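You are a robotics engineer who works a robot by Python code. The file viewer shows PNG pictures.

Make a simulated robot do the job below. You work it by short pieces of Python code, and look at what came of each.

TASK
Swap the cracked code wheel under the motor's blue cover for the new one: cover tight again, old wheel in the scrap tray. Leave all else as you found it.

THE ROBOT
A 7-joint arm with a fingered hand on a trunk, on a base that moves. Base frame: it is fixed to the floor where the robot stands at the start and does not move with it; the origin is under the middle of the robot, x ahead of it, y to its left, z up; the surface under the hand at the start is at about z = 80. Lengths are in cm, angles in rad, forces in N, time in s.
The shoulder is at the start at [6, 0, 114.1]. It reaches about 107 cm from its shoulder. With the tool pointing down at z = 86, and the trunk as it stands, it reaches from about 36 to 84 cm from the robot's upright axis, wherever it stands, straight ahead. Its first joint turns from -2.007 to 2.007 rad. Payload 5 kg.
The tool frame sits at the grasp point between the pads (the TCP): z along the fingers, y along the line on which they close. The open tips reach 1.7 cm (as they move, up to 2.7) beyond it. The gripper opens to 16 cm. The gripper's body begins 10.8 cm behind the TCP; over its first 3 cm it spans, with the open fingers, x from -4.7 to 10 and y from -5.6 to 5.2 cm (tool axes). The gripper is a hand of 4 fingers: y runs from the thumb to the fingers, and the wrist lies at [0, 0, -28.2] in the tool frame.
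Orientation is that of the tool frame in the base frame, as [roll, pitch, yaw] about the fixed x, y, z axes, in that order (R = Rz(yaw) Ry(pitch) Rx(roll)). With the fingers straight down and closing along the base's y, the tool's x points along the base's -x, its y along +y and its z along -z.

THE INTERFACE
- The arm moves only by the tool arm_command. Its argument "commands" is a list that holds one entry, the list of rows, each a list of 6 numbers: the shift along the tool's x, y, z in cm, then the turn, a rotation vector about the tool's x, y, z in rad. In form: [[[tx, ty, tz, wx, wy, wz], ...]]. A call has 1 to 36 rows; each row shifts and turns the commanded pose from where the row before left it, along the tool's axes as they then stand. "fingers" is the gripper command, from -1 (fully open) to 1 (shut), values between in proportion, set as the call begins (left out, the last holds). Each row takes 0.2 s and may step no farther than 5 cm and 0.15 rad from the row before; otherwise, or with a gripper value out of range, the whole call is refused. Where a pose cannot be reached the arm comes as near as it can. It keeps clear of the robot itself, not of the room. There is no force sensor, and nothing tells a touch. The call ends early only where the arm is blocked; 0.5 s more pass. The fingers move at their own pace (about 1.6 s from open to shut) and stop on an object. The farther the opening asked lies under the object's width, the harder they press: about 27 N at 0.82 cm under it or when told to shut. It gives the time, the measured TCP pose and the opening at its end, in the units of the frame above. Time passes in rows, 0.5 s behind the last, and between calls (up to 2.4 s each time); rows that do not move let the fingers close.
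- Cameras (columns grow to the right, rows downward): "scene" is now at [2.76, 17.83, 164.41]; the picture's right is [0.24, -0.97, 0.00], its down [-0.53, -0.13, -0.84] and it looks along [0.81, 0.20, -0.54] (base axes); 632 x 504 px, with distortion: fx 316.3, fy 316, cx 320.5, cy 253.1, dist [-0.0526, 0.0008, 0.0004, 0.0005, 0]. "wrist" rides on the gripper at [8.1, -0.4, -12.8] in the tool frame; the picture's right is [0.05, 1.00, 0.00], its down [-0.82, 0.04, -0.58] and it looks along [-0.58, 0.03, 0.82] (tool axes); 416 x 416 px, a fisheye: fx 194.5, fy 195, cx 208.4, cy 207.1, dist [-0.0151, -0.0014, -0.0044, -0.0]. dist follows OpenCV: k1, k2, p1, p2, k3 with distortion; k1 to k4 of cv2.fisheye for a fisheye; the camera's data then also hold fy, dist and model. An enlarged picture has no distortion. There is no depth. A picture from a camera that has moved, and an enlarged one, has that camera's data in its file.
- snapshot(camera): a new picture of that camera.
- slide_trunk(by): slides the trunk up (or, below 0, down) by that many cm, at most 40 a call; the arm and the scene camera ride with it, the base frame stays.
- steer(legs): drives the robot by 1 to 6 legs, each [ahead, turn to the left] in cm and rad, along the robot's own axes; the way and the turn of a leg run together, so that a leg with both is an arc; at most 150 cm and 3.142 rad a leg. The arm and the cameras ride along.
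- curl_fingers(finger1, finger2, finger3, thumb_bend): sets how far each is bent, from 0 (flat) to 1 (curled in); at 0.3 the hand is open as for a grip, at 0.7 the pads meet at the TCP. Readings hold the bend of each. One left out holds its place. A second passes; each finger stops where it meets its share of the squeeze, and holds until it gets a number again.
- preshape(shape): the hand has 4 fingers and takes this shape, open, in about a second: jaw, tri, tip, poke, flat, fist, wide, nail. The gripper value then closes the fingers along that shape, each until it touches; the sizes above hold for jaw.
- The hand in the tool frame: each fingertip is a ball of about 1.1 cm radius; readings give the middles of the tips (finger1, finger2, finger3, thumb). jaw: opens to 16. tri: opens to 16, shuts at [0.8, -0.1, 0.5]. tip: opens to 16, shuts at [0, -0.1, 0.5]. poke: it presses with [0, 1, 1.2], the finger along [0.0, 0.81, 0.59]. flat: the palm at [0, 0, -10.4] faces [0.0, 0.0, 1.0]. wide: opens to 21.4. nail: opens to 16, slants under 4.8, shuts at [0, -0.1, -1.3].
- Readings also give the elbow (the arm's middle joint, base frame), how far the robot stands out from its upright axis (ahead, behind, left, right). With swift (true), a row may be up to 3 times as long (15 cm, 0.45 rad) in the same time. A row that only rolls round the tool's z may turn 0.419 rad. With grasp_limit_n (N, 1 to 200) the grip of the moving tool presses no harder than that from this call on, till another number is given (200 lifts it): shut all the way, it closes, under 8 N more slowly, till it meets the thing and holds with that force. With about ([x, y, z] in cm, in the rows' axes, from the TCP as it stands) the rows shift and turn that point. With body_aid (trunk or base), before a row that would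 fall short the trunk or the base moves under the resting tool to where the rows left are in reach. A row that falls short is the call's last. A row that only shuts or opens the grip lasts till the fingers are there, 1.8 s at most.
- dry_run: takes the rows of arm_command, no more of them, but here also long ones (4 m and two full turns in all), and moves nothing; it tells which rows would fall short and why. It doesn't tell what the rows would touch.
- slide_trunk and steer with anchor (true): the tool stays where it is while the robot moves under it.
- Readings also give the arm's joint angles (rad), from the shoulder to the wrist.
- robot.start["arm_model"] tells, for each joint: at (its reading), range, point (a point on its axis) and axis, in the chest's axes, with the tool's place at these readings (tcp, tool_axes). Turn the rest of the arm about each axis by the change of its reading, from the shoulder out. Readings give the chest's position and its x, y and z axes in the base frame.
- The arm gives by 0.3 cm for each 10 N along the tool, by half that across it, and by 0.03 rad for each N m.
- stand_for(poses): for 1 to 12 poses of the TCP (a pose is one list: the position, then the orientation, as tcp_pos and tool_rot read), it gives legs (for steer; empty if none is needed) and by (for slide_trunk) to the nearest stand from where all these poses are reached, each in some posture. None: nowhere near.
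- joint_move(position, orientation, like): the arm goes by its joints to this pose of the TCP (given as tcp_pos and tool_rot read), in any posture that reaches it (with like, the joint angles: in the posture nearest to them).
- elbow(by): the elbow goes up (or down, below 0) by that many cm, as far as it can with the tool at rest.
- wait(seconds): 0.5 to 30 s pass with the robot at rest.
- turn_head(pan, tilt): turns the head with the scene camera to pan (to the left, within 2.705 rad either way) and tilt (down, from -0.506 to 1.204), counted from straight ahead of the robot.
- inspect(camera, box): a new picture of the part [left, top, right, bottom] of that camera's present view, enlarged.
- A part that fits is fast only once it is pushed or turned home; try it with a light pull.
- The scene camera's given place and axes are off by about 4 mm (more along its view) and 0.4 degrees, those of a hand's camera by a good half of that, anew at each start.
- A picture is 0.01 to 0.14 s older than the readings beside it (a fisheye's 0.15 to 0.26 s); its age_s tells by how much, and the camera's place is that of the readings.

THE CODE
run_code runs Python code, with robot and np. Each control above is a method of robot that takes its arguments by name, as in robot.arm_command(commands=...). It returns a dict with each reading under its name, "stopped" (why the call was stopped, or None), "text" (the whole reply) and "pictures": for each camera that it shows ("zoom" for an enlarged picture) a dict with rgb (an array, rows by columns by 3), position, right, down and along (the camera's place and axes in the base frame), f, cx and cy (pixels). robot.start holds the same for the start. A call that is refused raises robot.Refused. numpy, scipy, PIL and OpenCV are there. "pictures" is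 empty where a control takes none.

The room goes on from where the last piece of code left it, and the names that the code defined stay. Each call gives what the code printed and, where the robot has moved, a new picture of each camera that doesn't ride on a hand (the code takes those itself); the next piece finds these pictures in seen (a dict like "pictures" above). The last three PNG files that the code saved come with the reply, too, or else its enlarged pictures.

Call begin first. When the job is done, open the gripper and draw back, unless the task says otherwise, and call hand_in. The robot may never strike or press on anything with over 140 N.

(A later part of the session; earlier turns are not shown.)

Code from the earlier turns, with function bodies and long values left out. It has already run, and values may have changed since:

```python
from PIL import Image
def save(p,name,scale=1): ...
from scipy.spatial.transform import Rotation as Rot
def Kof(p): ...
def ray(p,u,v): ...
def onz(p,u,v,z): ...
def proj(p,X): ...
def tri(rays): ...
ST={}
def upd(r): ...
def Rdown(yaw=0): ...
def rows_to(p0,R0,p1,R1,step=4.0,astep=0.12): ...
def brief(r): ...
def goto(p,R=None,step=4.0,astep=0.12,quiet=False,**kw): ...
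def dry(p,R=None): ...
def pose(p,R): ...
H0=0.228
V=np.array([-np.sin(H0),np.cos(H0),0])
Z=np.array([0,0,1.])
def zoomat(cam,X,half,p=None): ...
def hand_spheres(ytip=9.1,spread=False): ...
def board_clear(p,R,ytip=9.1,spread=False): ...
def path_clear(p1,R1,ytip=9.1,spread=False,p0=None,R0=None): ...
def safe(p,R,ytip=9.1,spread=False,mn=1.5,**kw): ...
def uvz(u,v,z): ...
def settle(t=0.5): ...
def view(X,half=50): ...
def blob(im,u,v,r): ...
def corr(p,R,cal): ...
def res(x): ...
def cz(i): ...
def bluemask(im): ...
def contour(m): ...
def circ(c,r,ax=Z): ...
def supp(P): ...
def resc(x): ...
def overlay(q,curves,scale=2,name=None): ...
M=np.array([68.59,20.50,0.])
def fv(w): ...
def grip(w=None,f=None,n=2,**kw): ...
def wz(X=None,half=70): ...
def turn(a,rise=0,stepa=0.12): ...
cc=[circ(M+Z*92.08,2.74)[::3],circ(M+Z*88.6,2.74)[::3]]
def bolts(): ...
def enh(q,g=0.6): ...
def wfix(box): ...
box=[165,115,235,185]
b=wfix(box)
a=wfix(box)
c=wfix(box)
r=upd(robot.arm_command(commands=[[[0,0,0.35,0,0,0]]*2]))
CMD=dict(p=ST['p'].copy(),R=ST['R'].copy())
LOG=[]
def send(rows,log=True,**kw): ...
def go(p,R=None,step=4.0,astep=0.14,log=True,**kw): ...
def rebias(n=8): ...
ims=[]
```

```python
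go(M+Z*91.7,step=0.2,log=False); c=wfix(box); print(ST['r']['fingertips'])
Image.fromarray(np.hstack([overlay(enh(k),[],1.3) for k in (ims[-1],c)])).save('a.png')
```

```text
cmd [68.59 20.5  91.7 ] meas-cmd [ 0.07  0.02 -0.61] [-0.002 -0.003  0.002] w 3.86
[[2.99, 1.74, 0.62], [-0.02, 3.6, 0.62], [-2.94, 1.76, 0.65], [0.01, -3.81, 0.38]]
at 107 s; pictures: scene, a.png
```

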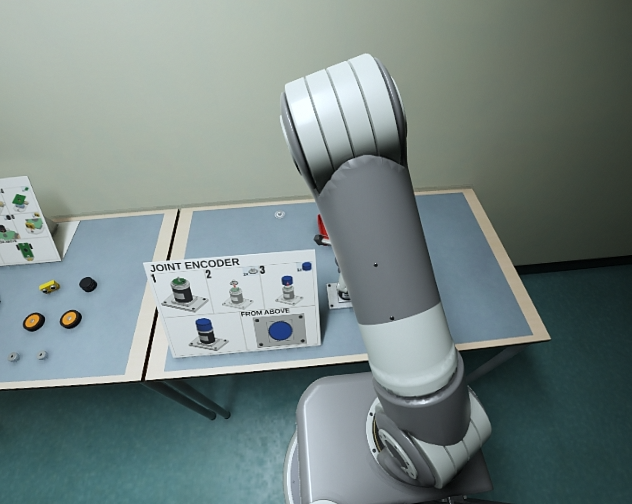

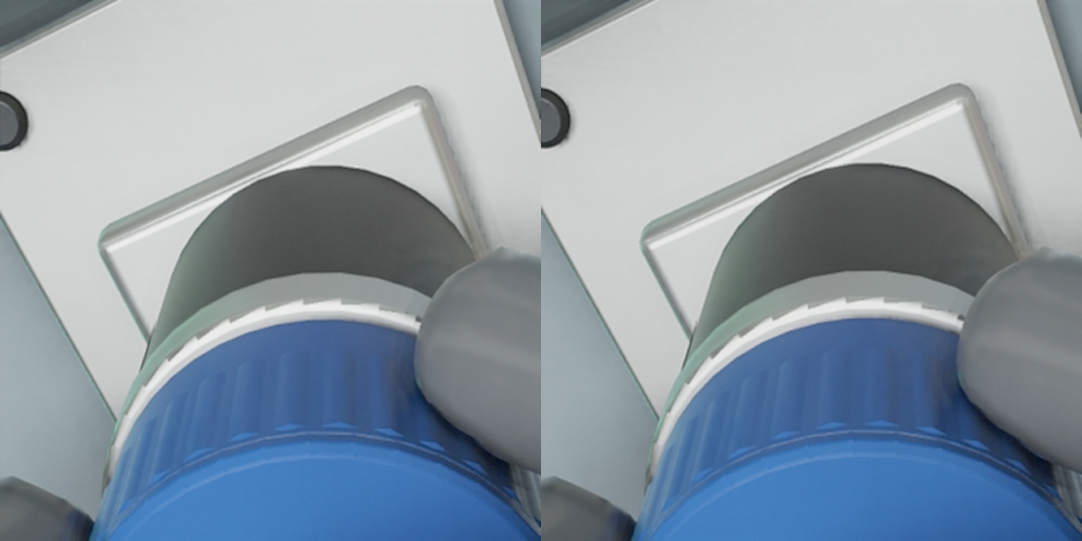

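```python
def stroke(zg=90.95):
    go(M+Z*(zg+0.05),log=False)
    grip(8.0,n=4)
    for y in (-3.0,-4.0,-4.95): go(M+Z*zg,Rdown(H0+y),astep=0.25)
    grip(f=1,n=1); settle()
    ims=[]
    for k,y in enumerate((-4.0,-3.0,-2.03)):
        go(M+Z*(zg+0.3+0.1*k),Rdown(H0+y),log=False)
        ims.append(wfix(box))
    go(M+Z*(zg+0.8),step=0.2,log=False); ims.append(wfix(box))
    Image.fromarray(np.hstack([overlay(enh(k),[],1.0) for k in ims])).save('a.png')
stroke()
```

```text
cmd [68.59 20.5  91.  ] meas-cmd [0.09 0.02 0.01] [ 0.    -0.004  0.002] w 3.89
grip 8.02 [[2.98, 5.11, 0.61], [-0.03, 5.08, 0.8], [-3.04, 5.02, 0.57], [0.01, -5.36, 0.42]] [0.5, 0.5, 0.5, 0.5] tcp [68.59, 20.42, 90.98]
cmd [68.59 20.5  90.95] meas-cmd [ 0.11  0.05 -0.01] [-0.005  0.002 -0.001] w 8.02
cmd [68.59 20.5  90.95] meas-cmd [ 0.02 -0.01  0.01] [-0.004  0.003 -0.001] w 8.02
cmd [68.59 20.5  90.95] meas-cmd [ 0.16  0.07 -0.13] [-0.002 -0.001 -0.003] w 8.02
grip 4.76 [[3.03, 2.89, 0.65], [0.0, 3.68, 0.7], [-3.07, 2.8, 0.58], [0.04, -4.04, 0.46]] [0.61, 0.57, 0.61, 0.57] tcp [68.75, 20.56, 90.81]
cmd [68.59 20.5  91.25] meas-cmd [ 0.1   0.01 -0.18] [-0.     0.004  0.003] w 3.81
cmd [68.59 20.5  91.35] meas-cmd [ 0.14  0.01 -0.24] [-0.     0.002  0.001] w 3.76
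cmd [68.59 20.5  91.45] meas-cmd [ 0.16  0.06 -0.42] [-0.006 -0.006  0.003] w 3.75
cmd [68.59 20.5  91.75] meas-cmd [ 0.15  0.06 -0.68] [-0.007 -0.005  0.002] w 3.78
at 124 s; pictures: scene, a.png
```

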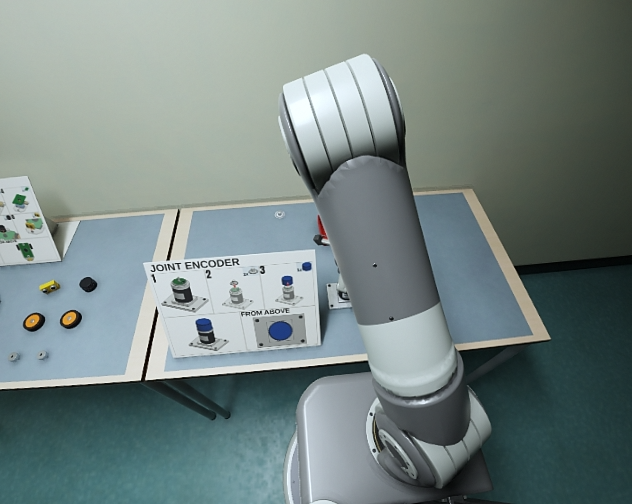

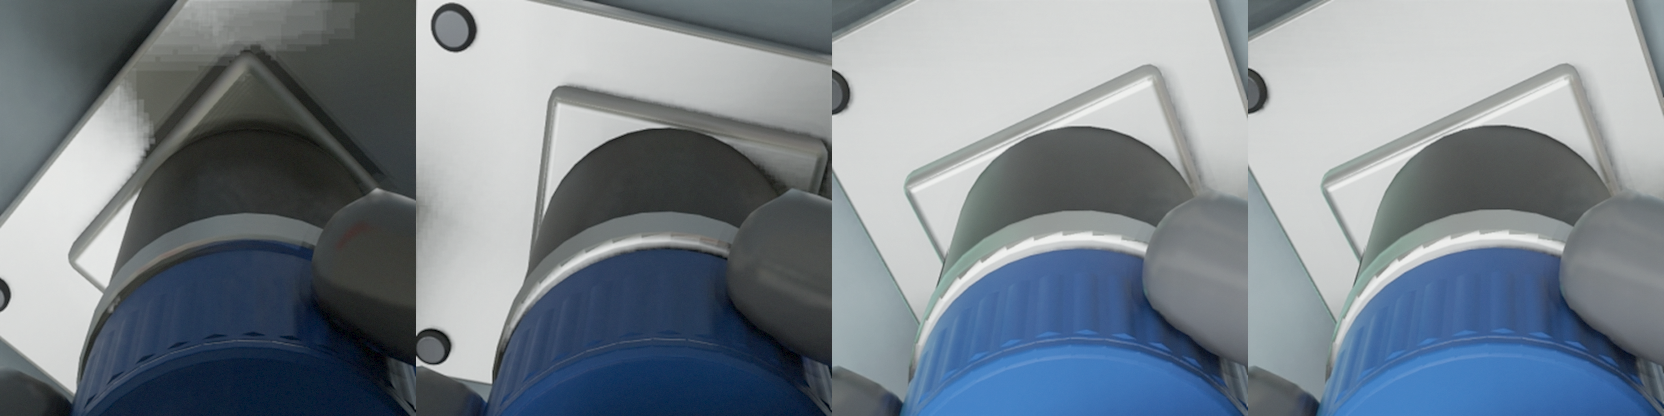

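```python
stroke(91.0)
```

```text
cmd [68.59 20.5  91.05] meas-cmd [ 0.16  0.06 -0.06] [-0.005 -0.007  0.002] w 3.75
grip 8.06 [[2.98, 5.14, 0.57], [0.02, 5.07, 0.7], [-3.0, 5.04, 0.68], [-0.01, -5.26, 0.39]] [0.5, 0.5, 0.5, 0.5] tcp [68.53, 20.55, 91.04]
cmd [68.59 20.5  91.  ] meas-cmd [0.02 0.08 0.03] [ 0.001  0.006 -0.005] w 8.06
cmd [68.59 20.5  91.  ] meas-cmd [-0.02  0.04  0.07] [ 0.002  0.002 -0.001] w 8.06
cmd [68.59 20.5  91.  ] meas-cmd [ 0.1  -0.02 -0.01] [ 0.004 -0.002 -0.006] w 8.06
grip 4.48 [[2.95, 2.9, 0.6], [-0.09, 3.78, 0.69], [-2.92, 2.48, 0.61], [-0.01, -3.81, 0.4]] [0.61, 0.57, 0.63, 0.57] tcp [68.68, 20.53, 90.99]
cmd [68.59 20.5  91.3 ] meas-cmd [ 0.13 -0.06 -0.33] [-0.006  0.002  0.003] w 3.64
cmd [68.59 20.5  91.4 ] meas-cmd [ 0.29  0.03 -0.32] [-0.006 -0.003  0.006] w 3.6
cmd [68.59 20.5  91.5 ] meas-cmd [ 0.09  0.2  -0.42] [-0.002 -0.007  0.004] w 3.6
cmd [68.59 20.5  91.8 ] meas-cmd [ 0.08  0.2  -0.69] [-0.002 -0.007  0.004] w 3.6
at 141 s; pictures: scene, a.png
```

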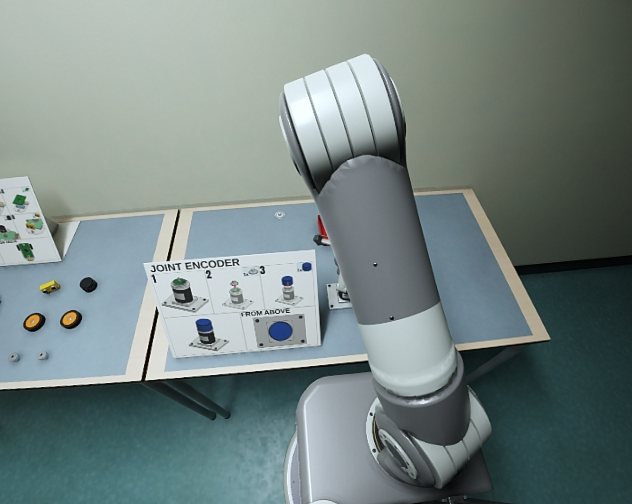

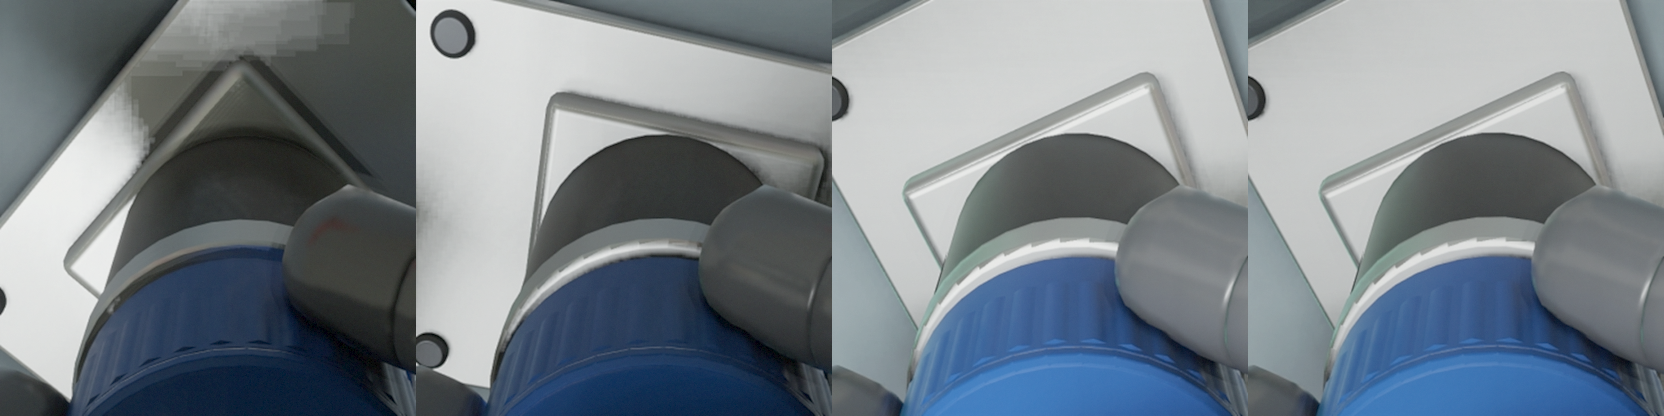

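```python
stroke(91.05)
```

```text
cmd [68.59 20.5  91.1 ] meas-cmd [ 0.09  0.21 -0.07] [-0.001 -0.009  0.004] w 3.6
grip 8.03 [[3.01, 5.13, 0.59], [-0.02, 5.0, 0.69], [-3.04, 4.99, 0.61], [0.02, -5.33, 0.4]] [0.5, 0.5, 0.5, 0.5] tcp [68.58, 20.41, 90.96]
cmd [68.59 20.5  91.05] meas-cmd [-0.13 -0.07 -0.36] [-0.     0.005  0.   ] w 8.03
cmd [68.59 20.5  91.05] meas-cmd [ 0.06 -0.01 -0.06] [0.001 0.002 0.001] w 8.03
cmd [68.59 20.5  91.05] meas-cmd [-0.02 -0.12 -0.18] [-0.005 -0.001 -0.005] w 8.03
grip 4.74 [[3.01, 2.87, 0.67], [0.01, 3.62, 0.68], [-2.98, 2.83, 0.71], [0.03, -4.0, 0.4]] [0.61, 0.57, 0.61, 0.56] tcp [68.57, 20.41, 90.86]
cmd [68.59 20.5  91.35] meas-cmd [ 0.13 -0.06 -0.47] [-0.005  0.005  0.001] w 3.78
cmd [68.59 20.5  91.45] meas-cmd [ 0.16  0.09 -0.48] [-0.006  0.001  0.005] w 3.75
cmd [68.59 20.5  91.55] meas-cmd [ 0.12  0.16 -0.53] [-0.002 -0.007  0.007] w 3.73
cmd [68.59 20.5  91.85] meas-cmd [ 0.09  0.17 -0.79] [-0.002 -0.007  0.007] w 3.69
at 157 s; pictures: scene, a.png
```

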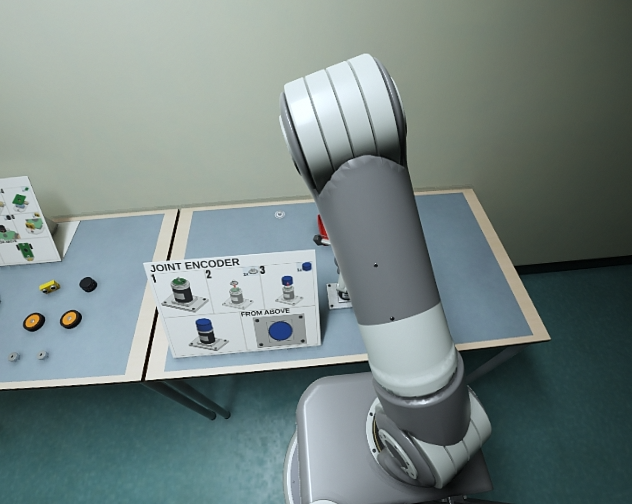

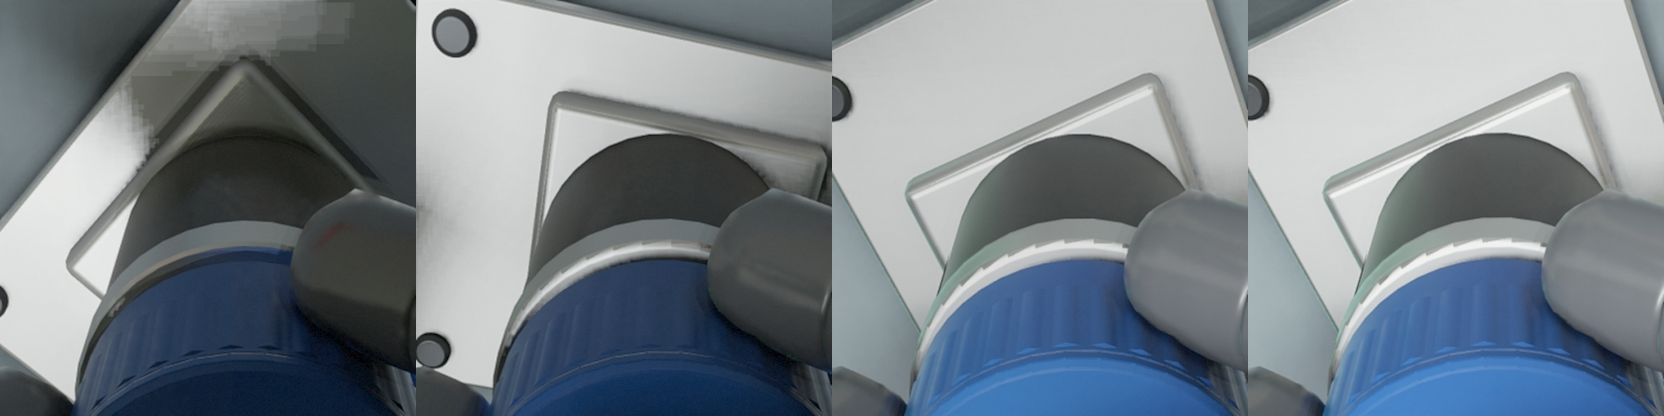

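```python
def gap(q):
    im=q['rgb'].astype(float); col=im[:,240:262].mean(1)
    g=col.mean(1); d=np.diff(g); 
    y1=150+np.argmax(d[150:232]); w=d[y1-2:y1+3].clip(0); y1=(np.arange(y1-2,y1+3)*w).sum()/w.sum()
    rr=col[:,0]; d=-np.diff(rr); y2=int(y1)+15+np.argmax(d[int(y1)+15:int(y1)+80]); w=d[y2-2:y2+3].clip(0); y2=(np.arange(y2-2,y2+3)*w).sum()/w.sum()
    return round(y1,1),round(y2,1),round(y2-y1,1)
print('after 1',gap(b),'after 3',gap(c),'now',gap(wfix(box)))
stroke(91.15); print(gap(wfix(box)))
```

```text
after 1 (np.float64(217.3), np.float64(251.0), np.float64(33.8)) after 3 (np.float64(207.6), np.float64(243.3), np.float64(35.7)) now (np.float64(216.7), np.float64(246.3), np.float64(29.6))
cmd [68.59 20.5  91.2 ] meas-cmd [ 0.12  0.17 -0.23] [-0.002 -0.007  0.007] w 3.75
grip 8.05 [[3.0, 5.13, 0.6], [-0.03, 5.1, 0.62], [-3.02, 5.12, 0.68], [-0.01, -5.34, 0.4]] [0.5, 0.5, 0.5, 0.5] tcp [68.59, 20.51, 90.99]
cmd [68.59 20.5  91.15] meas-cmd [-0.11 -0.01 -0.24] [ 0.001  0.005 -0.002] w 8.05
cmd [68.59 20.5  91.15] meas-cmd [-0.03  0.03 -0.07] [ 0.     0.003 -0.001] w 8.05
cmd [68.59 20.5  91.15] meas-cmd [-0.04 -0.06 -0.13] [ 0.004  0.004 -0.003] w 8.05
grip 4.62 [[3.04, 2.86, 0.67], [0.04, 3.63, 0.59], [-3.0, 2.73, 0.69], [-0.05, -4.1, 0.38]] [0.61, 0.57, 0.62, 0.57] tcp [68.56, 20.43, 91.03]
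cmd [68.59 20.5  91.45] meas-cmd [ 0.04 -0.01 -0.52] [-0.003  0.004  0.007] w 3.78
cmd [68.59 20.5  91.55] meas-cmd [ 0.01 -0.04 -0.19] [-0.001  0.003  0.003] w 3.78
cmd [68.59 20.5  91.65] meas-cmd [-0.04 -0.06 -0.28] [-0.    -0.002  0.005] w 3.78
cmd [68.59 20.5  91.95] meas-cmd [-0.02 -0.14 -0.3 ] [-0.    -0.002  0.003] w 3.85
(np.float64(191.7), np.float64(248.3), np.float64(56.6))
at 175 s; pictures: scene, a.png
```

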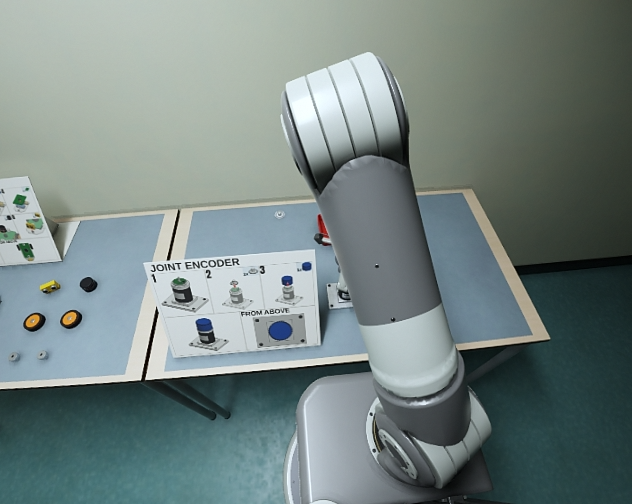

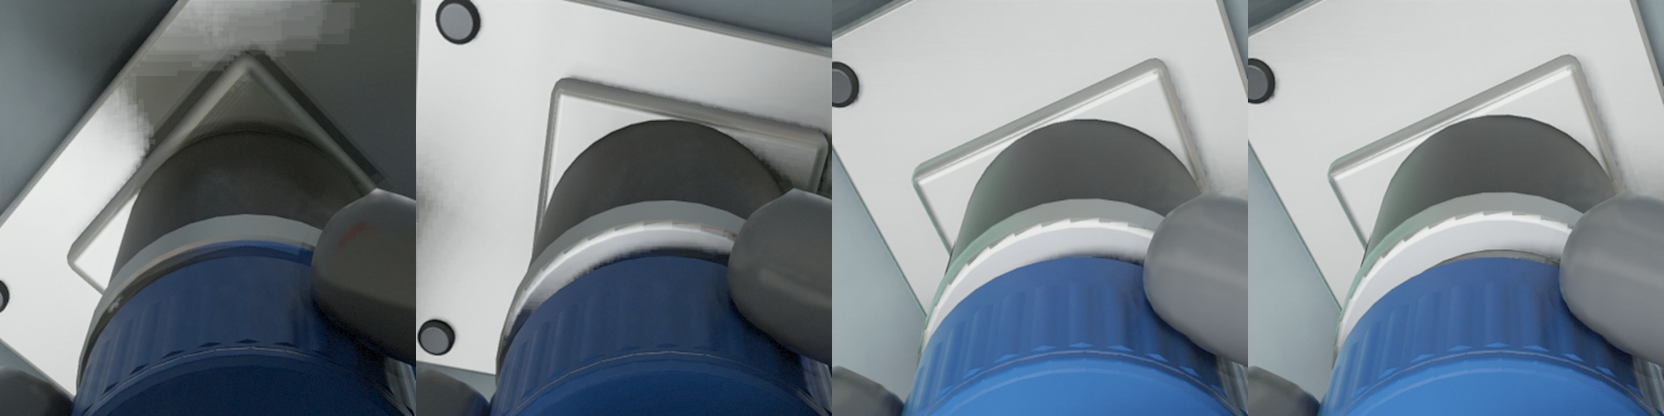

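```python
capfree=dict(a=wz(half=85),p=ST['p'].copy(),R=ST['R'].copy())
go(M+Z*94,step=0.5); go(M+Z*98.5,step=1.0)
q=wz(M+Z*93,half=85); save(enh(q),'a.png',2); print(ST['r']['fingertips'])
```

```text
cmd [68.59 20.5  94.  ] meas-cmd [-0.11  0.09 -0.38] [-0.    -0.001  0.   ] w 3.85
cmd [68.59 20.5  98.5 ] meas-cmd [-0.05  0.   -0.27] [-0.001 -0.003  0.004] w 3.85
[[2.95, 1.64, 0.58], [-0.08, 3.55, 0.62], [-2.97, 1.77, 0.64], [0.04, -3.6, 0.41]]
at 179 s; pictures: scene, a.png
```

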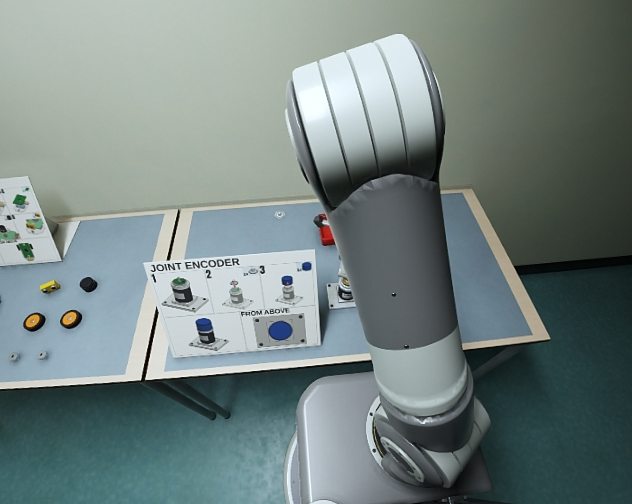

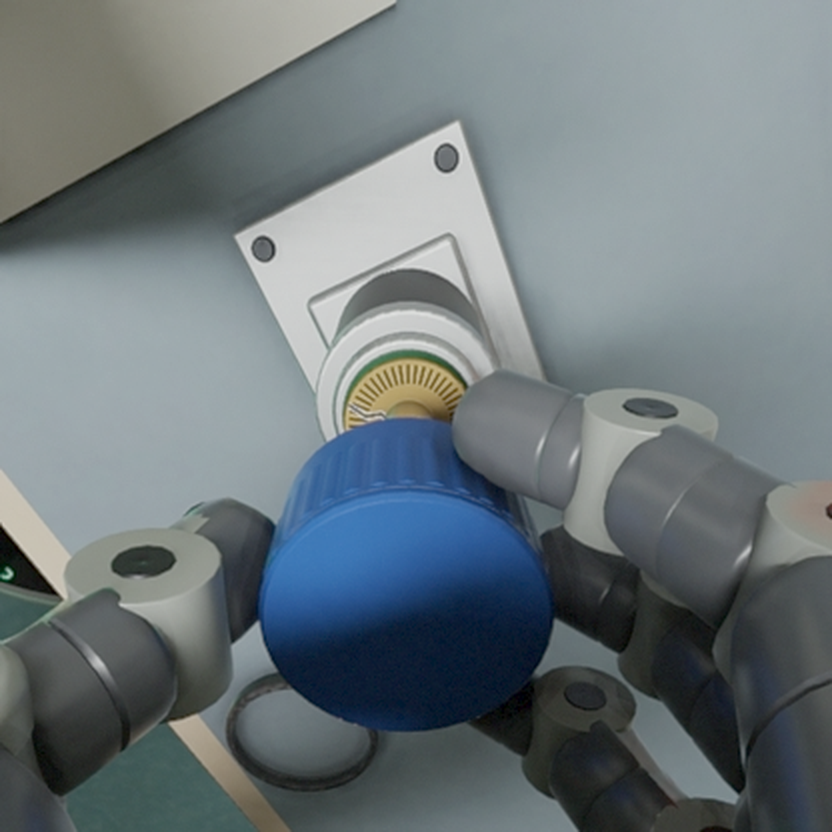

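```python
print('board base corner',tri([ray(cz(0),329,256),ray(cz(2),320,175),ray(cz(3),332,154),ray(cz(4),54,114),ray(cz(5),112,293)]))
CP=uvz(80,-20,0)
go(uvz(74,-6,99)); go(CP+Z*92,Rdown(H0-0.6)); go(CP+Z*85,Rdown(H0))
rebias(3)
q=wz(half=120); save(enh(q),'a.png',2)
go(CP+Z*82.8,step=1)
for z in (82.4,82.1,81.8): go(CP+Z*z,log=False); 
q=wz(half=85); save(enh(q),'b.png',2); print(ST['r']['fingertips'])
```

```text
board base corner (array([70.002, 30.683, 80.357]), [0.15959782271009207, 0.0804379824016632, 0.06217277297687074, 0.14262100758867352, 0.08884414939687273])
cmd [73.44 10.88 99.  ] meas-cmd [ 0.1   0.1  -0.43] [0.002 0.001 0.003] w 3.81
cmd [82.45 -1.4  92.  ] meas-cmd [ 0.02 -0.06 -0.25] [-0.004  0.    -0.001] w 3.73
cmd [82.45 -1.4  85.  ] meas-cmd [ 0.1   0.06 -0.24] [-0.004  0.     0.007] w 3.77
rebias [ 0.073  0.033 -0.307 -0.002  0.001  0.003]
cmd [82.45 -1.4  82.8 ] meas-cmd [-0.12 -0.11 -0.01] [-0.002  0.002 -0.001] w 3.73
cmd [82.45 -1.4  82.4 ] meas-cmd [-0.11 -0.14 -0.02] [-0.001 -0.    -0.001] w 3.73
cmd [82.45 -1.4  82.1 ] meas-cmd [-0.13 -0.08 -0.06] [-0.001 -0.    -0.001] w 3.73
cmd [82.45 -1.4  81.8 ] meas-cmd [-0.05 -0.17  0.08] [-0.001 -0.    -0.001] w 3.72
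[[3.0, 1.72, 0.59], [0.04, 3.39, 0.62], [-2.98, 1.65, 0.59], [0.04, -3.6, 0.41]]
at 188 s; pictures: scene, a.png, b.png
```

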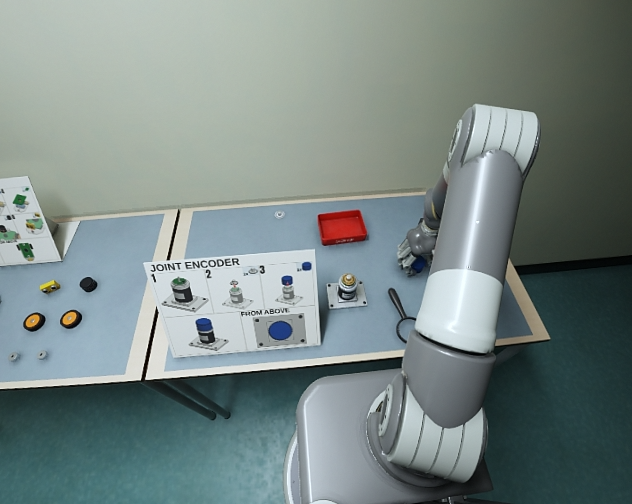

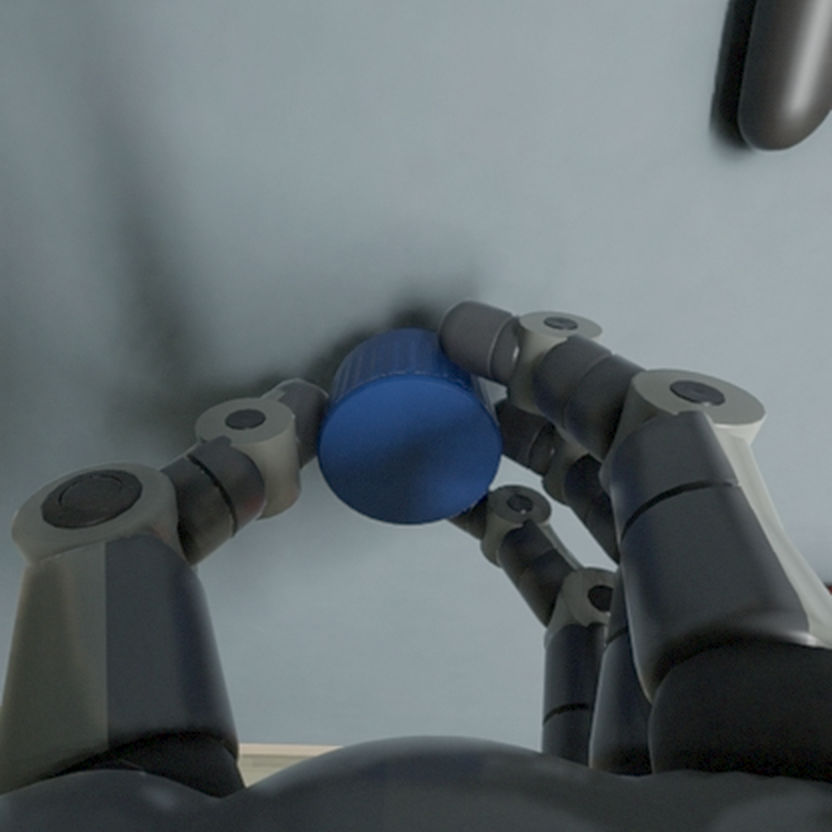

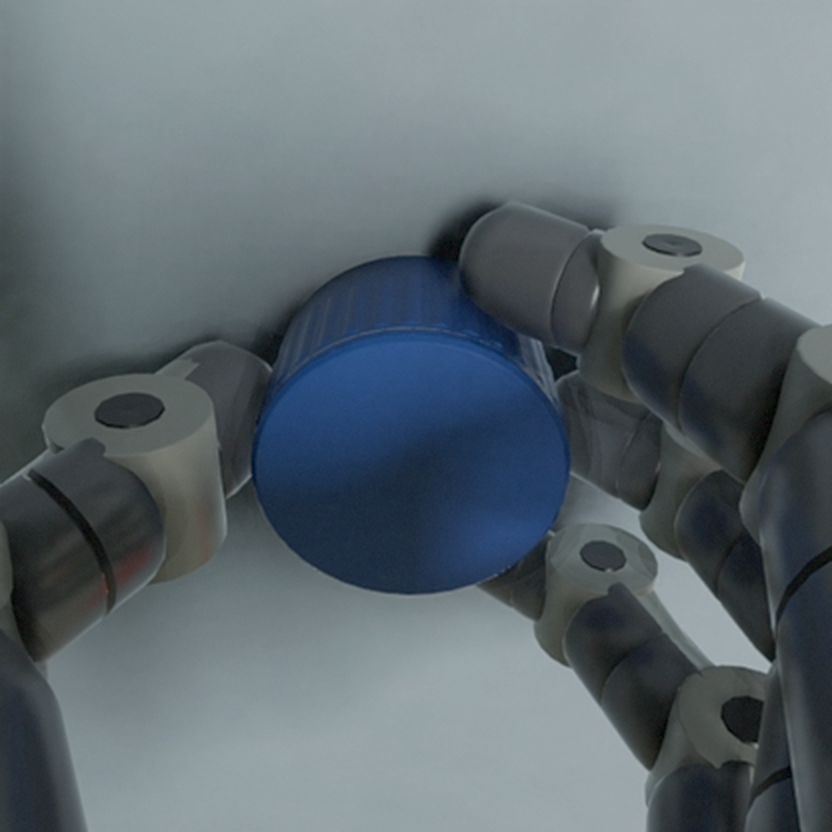

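```python
go(CP+Z*81.6,log=False); go(CP+Z*81.95,log=False)
grip(7.5,n=4)
go(CP+Z*90,step=2)
qcap=wz(CP+Z*82,half=60); save(enh(qcap),'b.png',1.5)
zs=zoomat('scene',M+Z*89,22); zs_old=zs; save(zs,'a.png',1.5)
```

```text
cmd [82.45 -1.4  81.6 ] meas-cmd [-0.05 -0.17  0.24] [ 0.001 -0.001 -0.001] w 3.76
cmd [82.45 -1.4  81.95] meas-cmd [-0.05 -0.15 -0.04] [-0.001 -0.    -0.001] w 3.76
grip 7.53 [[2.98, 4.77, 0.74], [0.03, 4.93, 0.68], [-3.04, 4.84, 0.66], [0.02, -5.07, 0.4]] [0.51, 0.51, 0.51, 0.51] tcp [82.41, -1.56, 81.93]
cmd [82.45 -1.4  90.  ] meas-cmd [-0.09 -0.03  0.06] [-0.001 -0.    -0.001] w 7.53
at 193 s; pictures: scene, b.png, a.png
```

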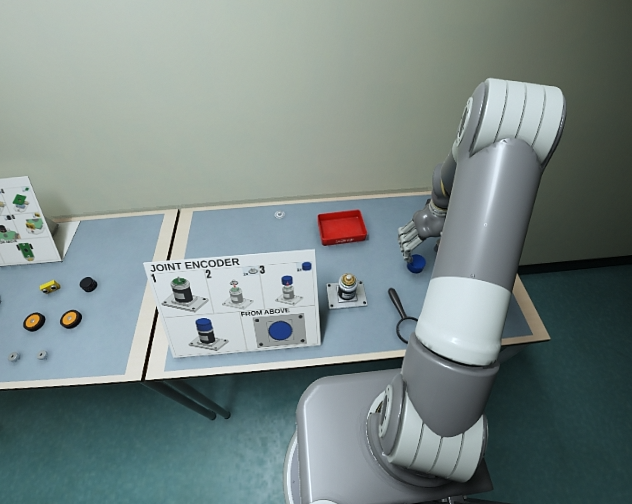

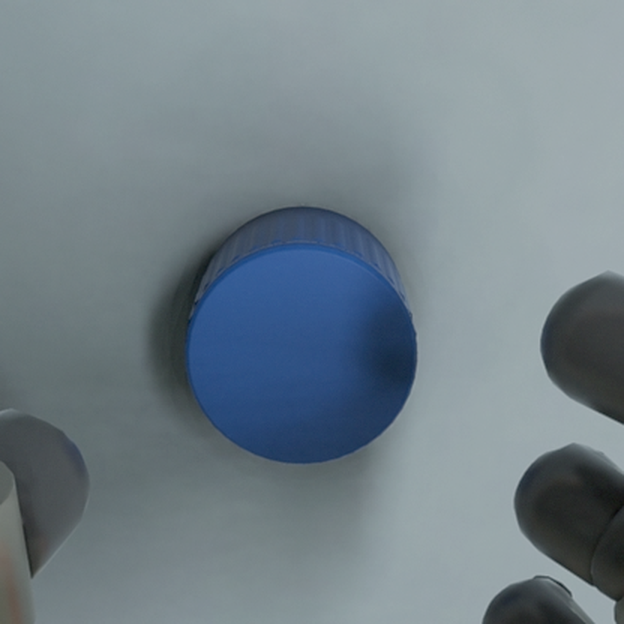

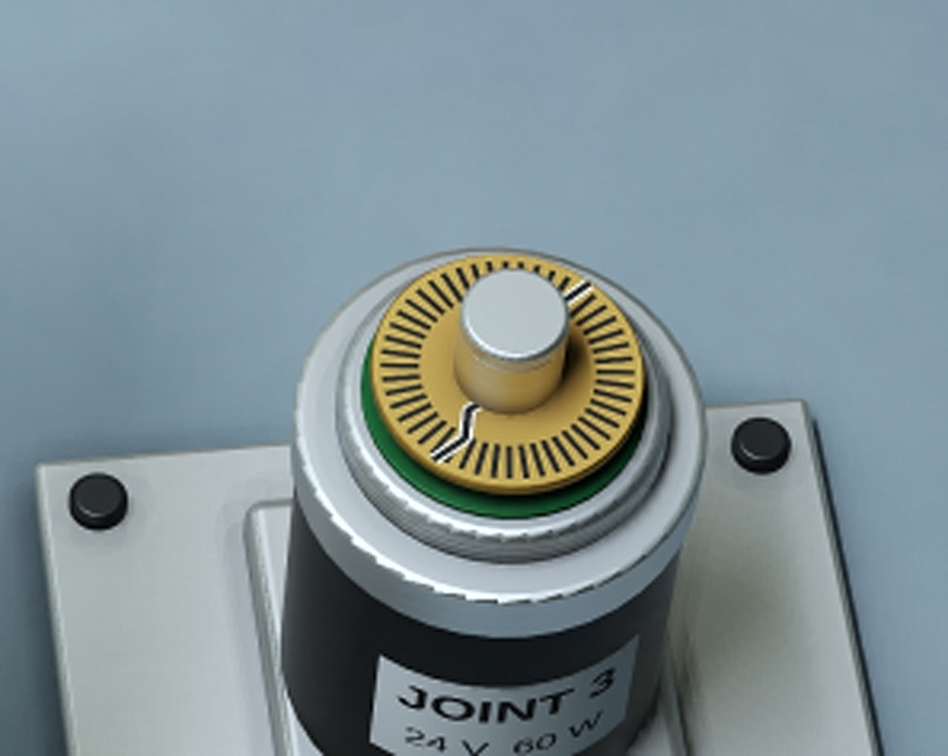

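```python
go(CP+Z*99)
r=upd(robot.preshape(shape='tip')); grip(6,n=4)
for yaw in (-0.9,-0.6,-0.4,-0.2,0,0.2,1.3,1.57,2.0,3.14): print(yaw,[board_clear(M+Z*z,Rdown(H0+yaw),3,True) for z in (91.5,94,97,100)])
def Rt(yaw,tilt): return Rdown(H0+yaw)@Rot.from_euler('y',-tilt).as_matrix()
print(Rt(0,0.35))
for yaw in (-0.9,-0.6,-0.4,-0.2,0,0.2): print('tilt',yaw,[board_clear(M+Z*z,Rt(yaw,0.35),3,True) for z in (91.5,94,97,100)])
```

```text
cmd [82.45 -1.4  99.  ] meas-cmd [-0.25  0.05 -0.07] [-0.003 -0.002 -0.001] w 7.53
grip 5.98 [[2.99, 12.41, -1.53], [-0.01, 4.0, 0.58], [-2.93, 12.25, -1.39], [0.06, -4.19, 0.36]] [0.01, 0.55, 0.02, 0.55] tcp [82.22, -1.33, 98.92]
-0.9 [2.4, 3.0, 3.5, 3.8]
-0.6 [2.8, 2.7, 2.0, 1.6]
-0.4 [2.9, 2.2, 1.2, -0.1]
-0.2 [2.3, 1.1, -0.2, -0.7]
0 [1.1, 0.1, -0.9, -1.3]
0.2 [-0.1, -1.3, -1.4, 0.1]
1.3 [2.7, 3.5, 4.2, 5.2]
1.57 [4.2, 4.2, 4.7, 6.3]
2.0 [3.6, 3.6, 4.2, 5.9]
3.14 [3.6, 3.7, 3.7, 3.1]
[[-0.915 -0.226  0.334]
 [-0.212  0.974  0.078]
 [-0.343  0.    -0.939]]
tilt -0.9 [-1.0, -0.6, 0.0, 0.8]
tilt -0.6 [0.5, 0.9, 0.0, -0.0]
tilt -0.4 [1.2, 0.5, 0.2, -1.3]
tilt -0.2 [1.2, 0.0, -1.1, -1.0]
tilt 0 [0.2, -0.3, -1.5, -1.3]
tilt 0.2 [-0.6, -1.2, -1.1, -0.9]
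at 198 s; pictures: scene
```

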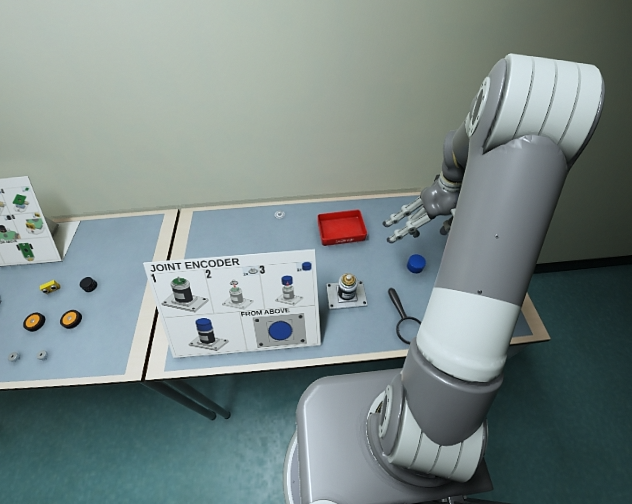

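```python
def dry2(seq):
    p,R=CMD['p'],CMD['R'];rows=[]
    for p1,R1 in seq:
        rows+=rows_to(p,R,np.array(p1,float),R1,15,0.4); p,R=np.array(p1,float),R1
    print(len(rows),robot.dry_run(commands=[rows])['text'][:600])
for yaw in (1.1,1.3,1.5):
    print(yaw,[board_clear(M+Z*z,Rt(yaw,0.35),3,True) for z in (91.5,94,97,100)])
    dry2([(uvz(74,-8,99),Rt(yaw,0.35)),(M+Z*97,Rt(yaw,0.35)),(M+Z*91.5,Rt(yaw,0.35))])
W=np.array([100.0,48.1,0])
for tl in (0.25,0.35,0.45):
    dry2([(uvz(90,-5,105),Rt(0,tl)),(W+Z*95,Rt(0,tl)),(W+Z*82,Rt(0,tl))])
```

```text
1.1 [1.2, 2.1, 3.4, 4.8]
5 every row is in reach
fingertips at the last pose, as now bent (base frame): [[55.7, 20.3, 91.9], [64.8, 21.6, 91.0], [57.3, 25.7, 93.8], [72.8, 19.6, 91.2]]
1.3 [3.5, 4.4, 5.5, 6.7]
6 every row is in reach
fingertips at the last pose, as now bent (base frame): [[56.0, 17.7, 91.9], [64.6, 20.9, 91.0], [56.5, 23.4, 93.8], [72.9, 20.4, 91.2]]
1.5 [5.9, 6.6, 7.6, 7.8]
6 every row is in reach
fingertips at the last pose, as now bent (base frame): [[56.8, 15.2, 91.9], [64.6, 20.1, 91.0], [56.2, 20.9, 93.8], [72.8, 21.3, 91.2]]
6 every row is in reach
fingertips at the last pose, as now bent (base frame): [[94.0, 59.5, 82.8], [99.3, 52.0, 81.5], [99.8, 60.5, 84.1], [101.1, 43.9, 81.7]]
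6 every row is in reach
fingertips at the last pose, as now bent (base frame): [[94.0, 59.5, 82.5], [99.3, 52.0, 81.5], [99.6, 60.5, 84.3], [101.1, 43.9, 81.7]]
6 every row is in reach
fingertips at the last pose, as now bent (base frame): [[94.0, 59.5, 82.1], [99.4, 52.0, 81.5], [99.4, 60.4, 84.6], [101.2, 43.9, 81.7]]
at 198 s; pictures: scene
```

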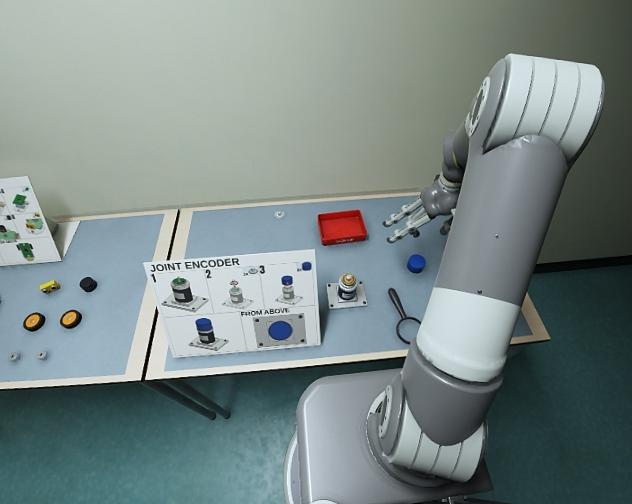

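```python
TL=0.4; RI=Rt(1.4,TL); PP=np.array([0,0,0.5])
def gop(X,R=None,**kw):
    R=CMD['R'] if R is None else R
    return go(np.array(X)-R@PP,R,**kw)
def sgo(p,R,**kw):
    c=path_clear(p,R,4.2,True,CMD['p'],CMD['R']); assert c>1.5,c
    return go(p,R,**kw)
sgo(uvz(76,-10,99),Rt(1.4,0))
sgo(M+Z*97,Rt(1.4,0)); va=wz(M+Z*90.5,half=35)
sgo(M+Z*97,RI); vb=wz(M+Z*90.5,half=35)
sgo(M+Z*95-V*3,Rt(1.4,0.6)); vc=wz(M+Z*90.5,half=35)
sgo(M+Z*94.5,RI); vd=wz(M+Z*90.5,half=35)
brief(ST['r'])
Image.fromarray(np.vstack([np.hstack([overlay(enh(k,0.8),[],1.5) for k in ks]) for ks in ((va,vb),(vc,vd))])).save('a.png')
```

```text
cmd [76.29  7.44 99.  ] meas-cmd [-0.09 -0.09  0.02] [ 0.    -0.002  0.002] w 5.98
cmd [68.59 20.5  97.  ] meas-cmd [0.03 0.22 0.1 ] [-0.002 -0.001 -0.003] w 5.98
cmd [68.59 20.5  97.  ] meas-cmd [-0.08  0.05  0.02] [-0.     0.003  0.003] w 5.98
cmd [69.27 17.58 95.  ] meas-cmd [-0.12 -0.09  0.05] [ 0.006 -0.003 -0.   ] w 5.98
cmd [68.59 20.5  94.5 ] meas-cmd [ 0.    0.13 -0.1 ] [ 0.    -0.004 -0.   ] w 5.98
t 206.3 stopped None tcp [68.58, 20.65, 94.39] rot [-3.137, 0.401, -1.513] w 5.98 q [1.164, 0.899, 1.127, 2.243, -0.939, 0.661, -2.686]
at 206 s; pictures: scene, a.png
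```

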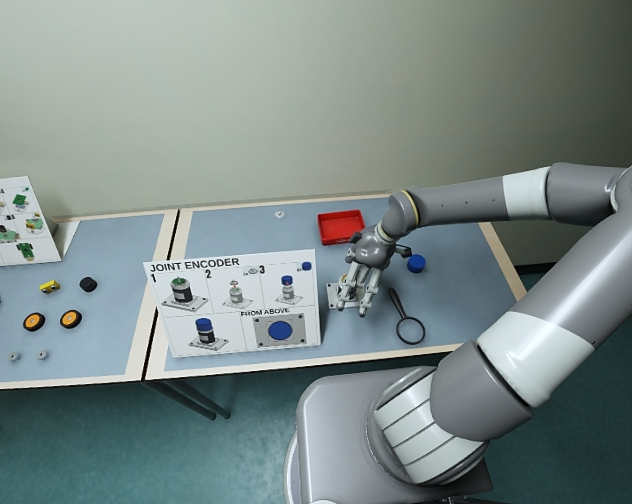

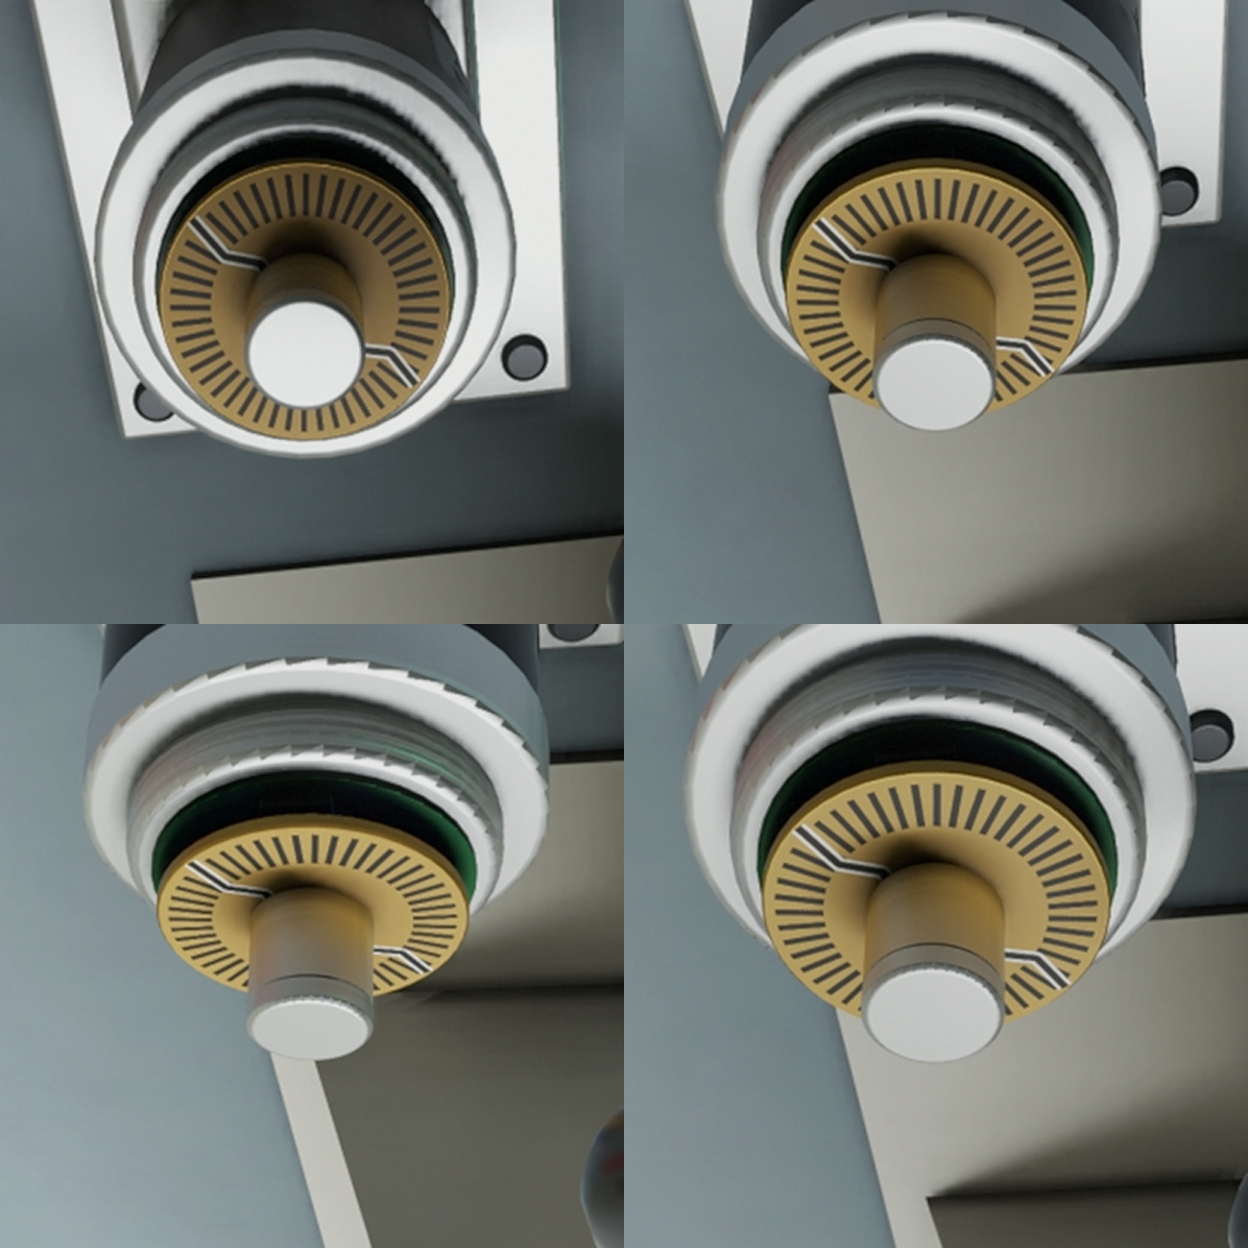

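```python
vs=[va,vb,vc,vd]
def px(u,v,s=1.5): return (u+.5)/s-.5,(v+.5)/s-.5
HT=tri([ray(q,*px(*uv)) for q,uv in zip(vs,[(306,354),(310,384),(311,404),(308,390)])]); print(HT)
DT=tri([ray(q,*px(*uv)) for q,uv in zip(vs,[(305,302),(312,294),(313,289),(312,283)])]); print(DT)
for q,w1_,w2_ in zip(vs,(289,302,311,349),(118,122,125,142)):
    d=(DT[0]-q['position'])@q['along']; d2=(HT[0]-q['position'])@q['along']; print(w1_/1.5/q['f']*d,w2_/1.5/q['f']*d2)
def wheelcurves(c,zd,zh,rd=1.8,rh=0.7): 
    c=np.array([c[0],c[1],0]); return [circ(c+Z*zd,rd)[::2],circ(c+Z*zh,rh)[::4],circ(c+Z*zd,rh)[::4]]
Image.fromarray(np.vstack([np.hstack([overlay(enh(k,0.8),wheelcurves(DT[0],DT[0][2],HT[0][2])+[circ(M+Z*88.55,2.8)[::2],circ(M+Z*89.4,2.3)[::2]],1.5) for k in ks]) for ks in ((va,vb),(vc,vd))])).save('a.png')
```

```text
(array([68.577, 20.331, 91.55 ]), [0.06719555309725406, 0.025001275134557233, 0.03401051061014515, 0.026986433606132842])
(array([68.589, 20.281, 90.011]), [0.07934849571796833, 0.03456403255397198, 0.026272892429795254, 0.026455865249225722])
3.7522298589793617 1.4420775456490096
3.760045561294852 1.4566702441050743
3.752713714967009 1.4709401610810704
3.776105402130788 1.4681318610046559
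at 206 s; pictures: a.png
```

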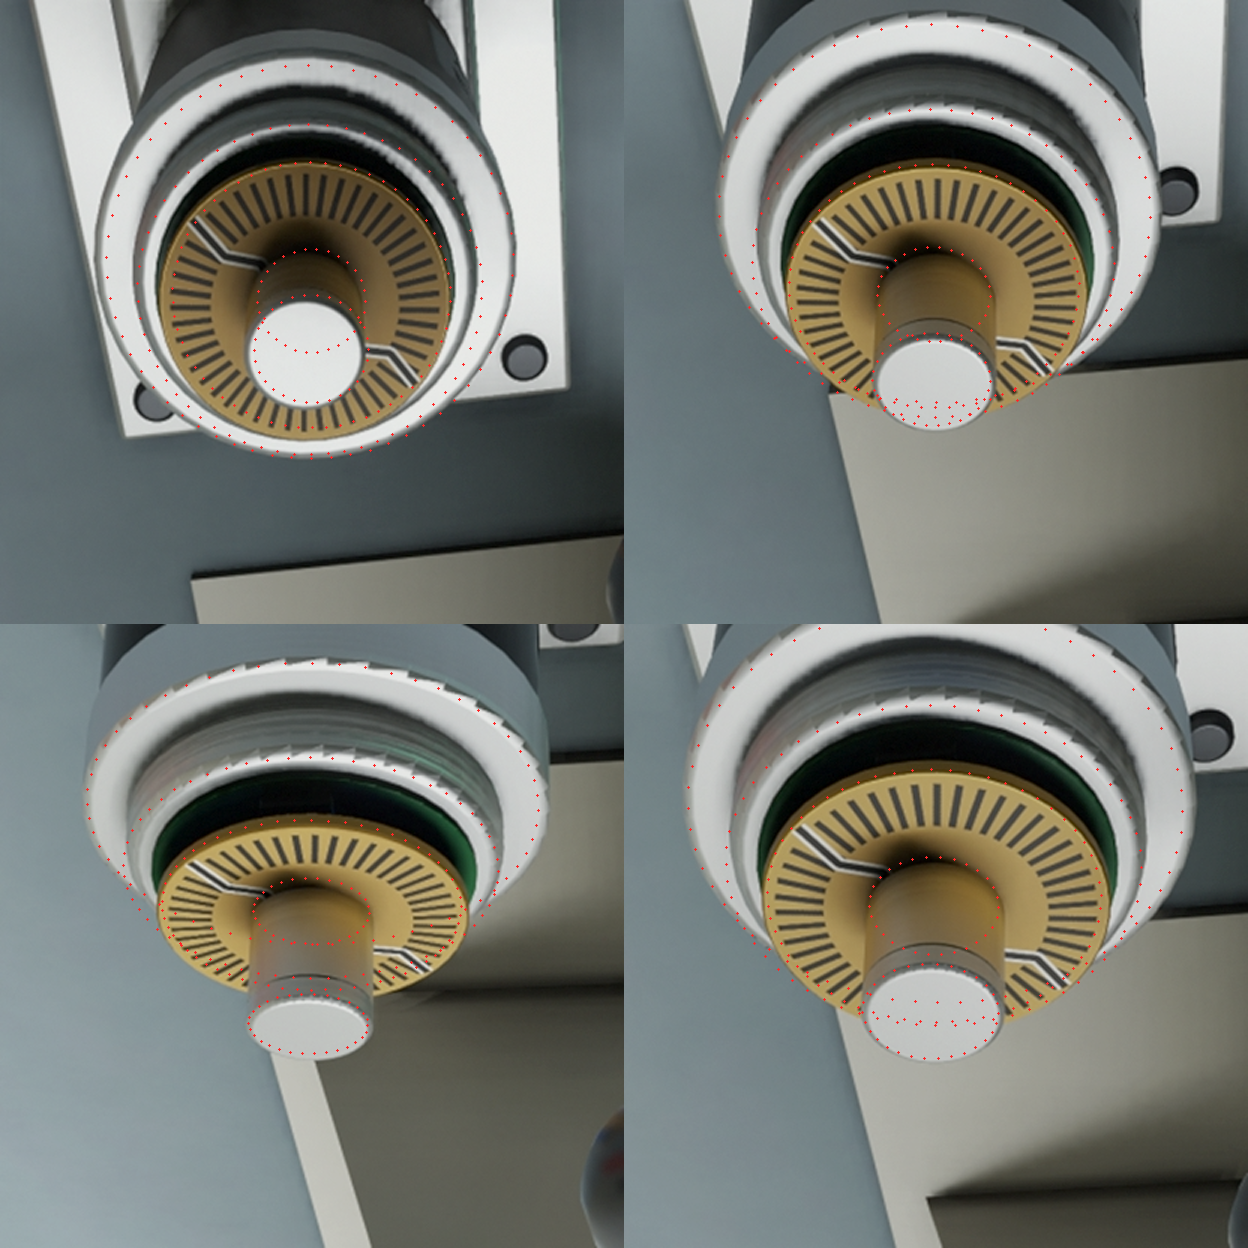

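```python
S=np.array([68.58,20.37,0])
grip(3.2,n=4)
gop(S+Z*93,RI); gop(S+Z*91.3,RI,step=0.6)
BX=[158,138,258,238]
def tipcurves():
    out=[]
    for k,r_ in ((1,1.1),(3,1.25)):
        c=ST['p']+ST['R']@np.array(ST['r']['fingertips'][k]); cam=ST['p']+ST['R']@np.array([8.1,-0.4,-12.8])
        out+= [circ(c,r_,c-cam)[::4],c[None]]
    return out
q=wfix(BX); print(ST['r']['fingertips'])
overlay(enh(q,0.7),wheelcurves(S,90.02,91.55,1.88,0.73)+tipcurves(),2,'a.png')
save(zoomat('scene',S+Z*91,22),'b.png',1.3)
```

```text
grip 3.18 [[2.99, 12.41, -1.53], [0.04, 2.64, 0.59], [-3.05, 12.13, -1.04], [0.03, -2.81, 0.4]] [0.01, 0.62, 0.04, 0.62] tcp [68.58, 20.67, 94.39]
cmd [68.59 20.18 93.46] meas-cmd [-0.06  0.05 -0.04] [ 0.001 -0.004 -0.001] w 3.18
cmd [68.59 20.18 91.76] meas-cmd [ 0.01 -0.02 -0.02] [ 0.001 -0.004 -0.001] w 3.18
[[2.99, 12.41, -1.53], [0.04, 2.64, 0.59], [-3.02, 12.5, -1.44], [0.03, -2.81, 0.4]]
at 210 s; pictures: scene, a.png, b.png
```

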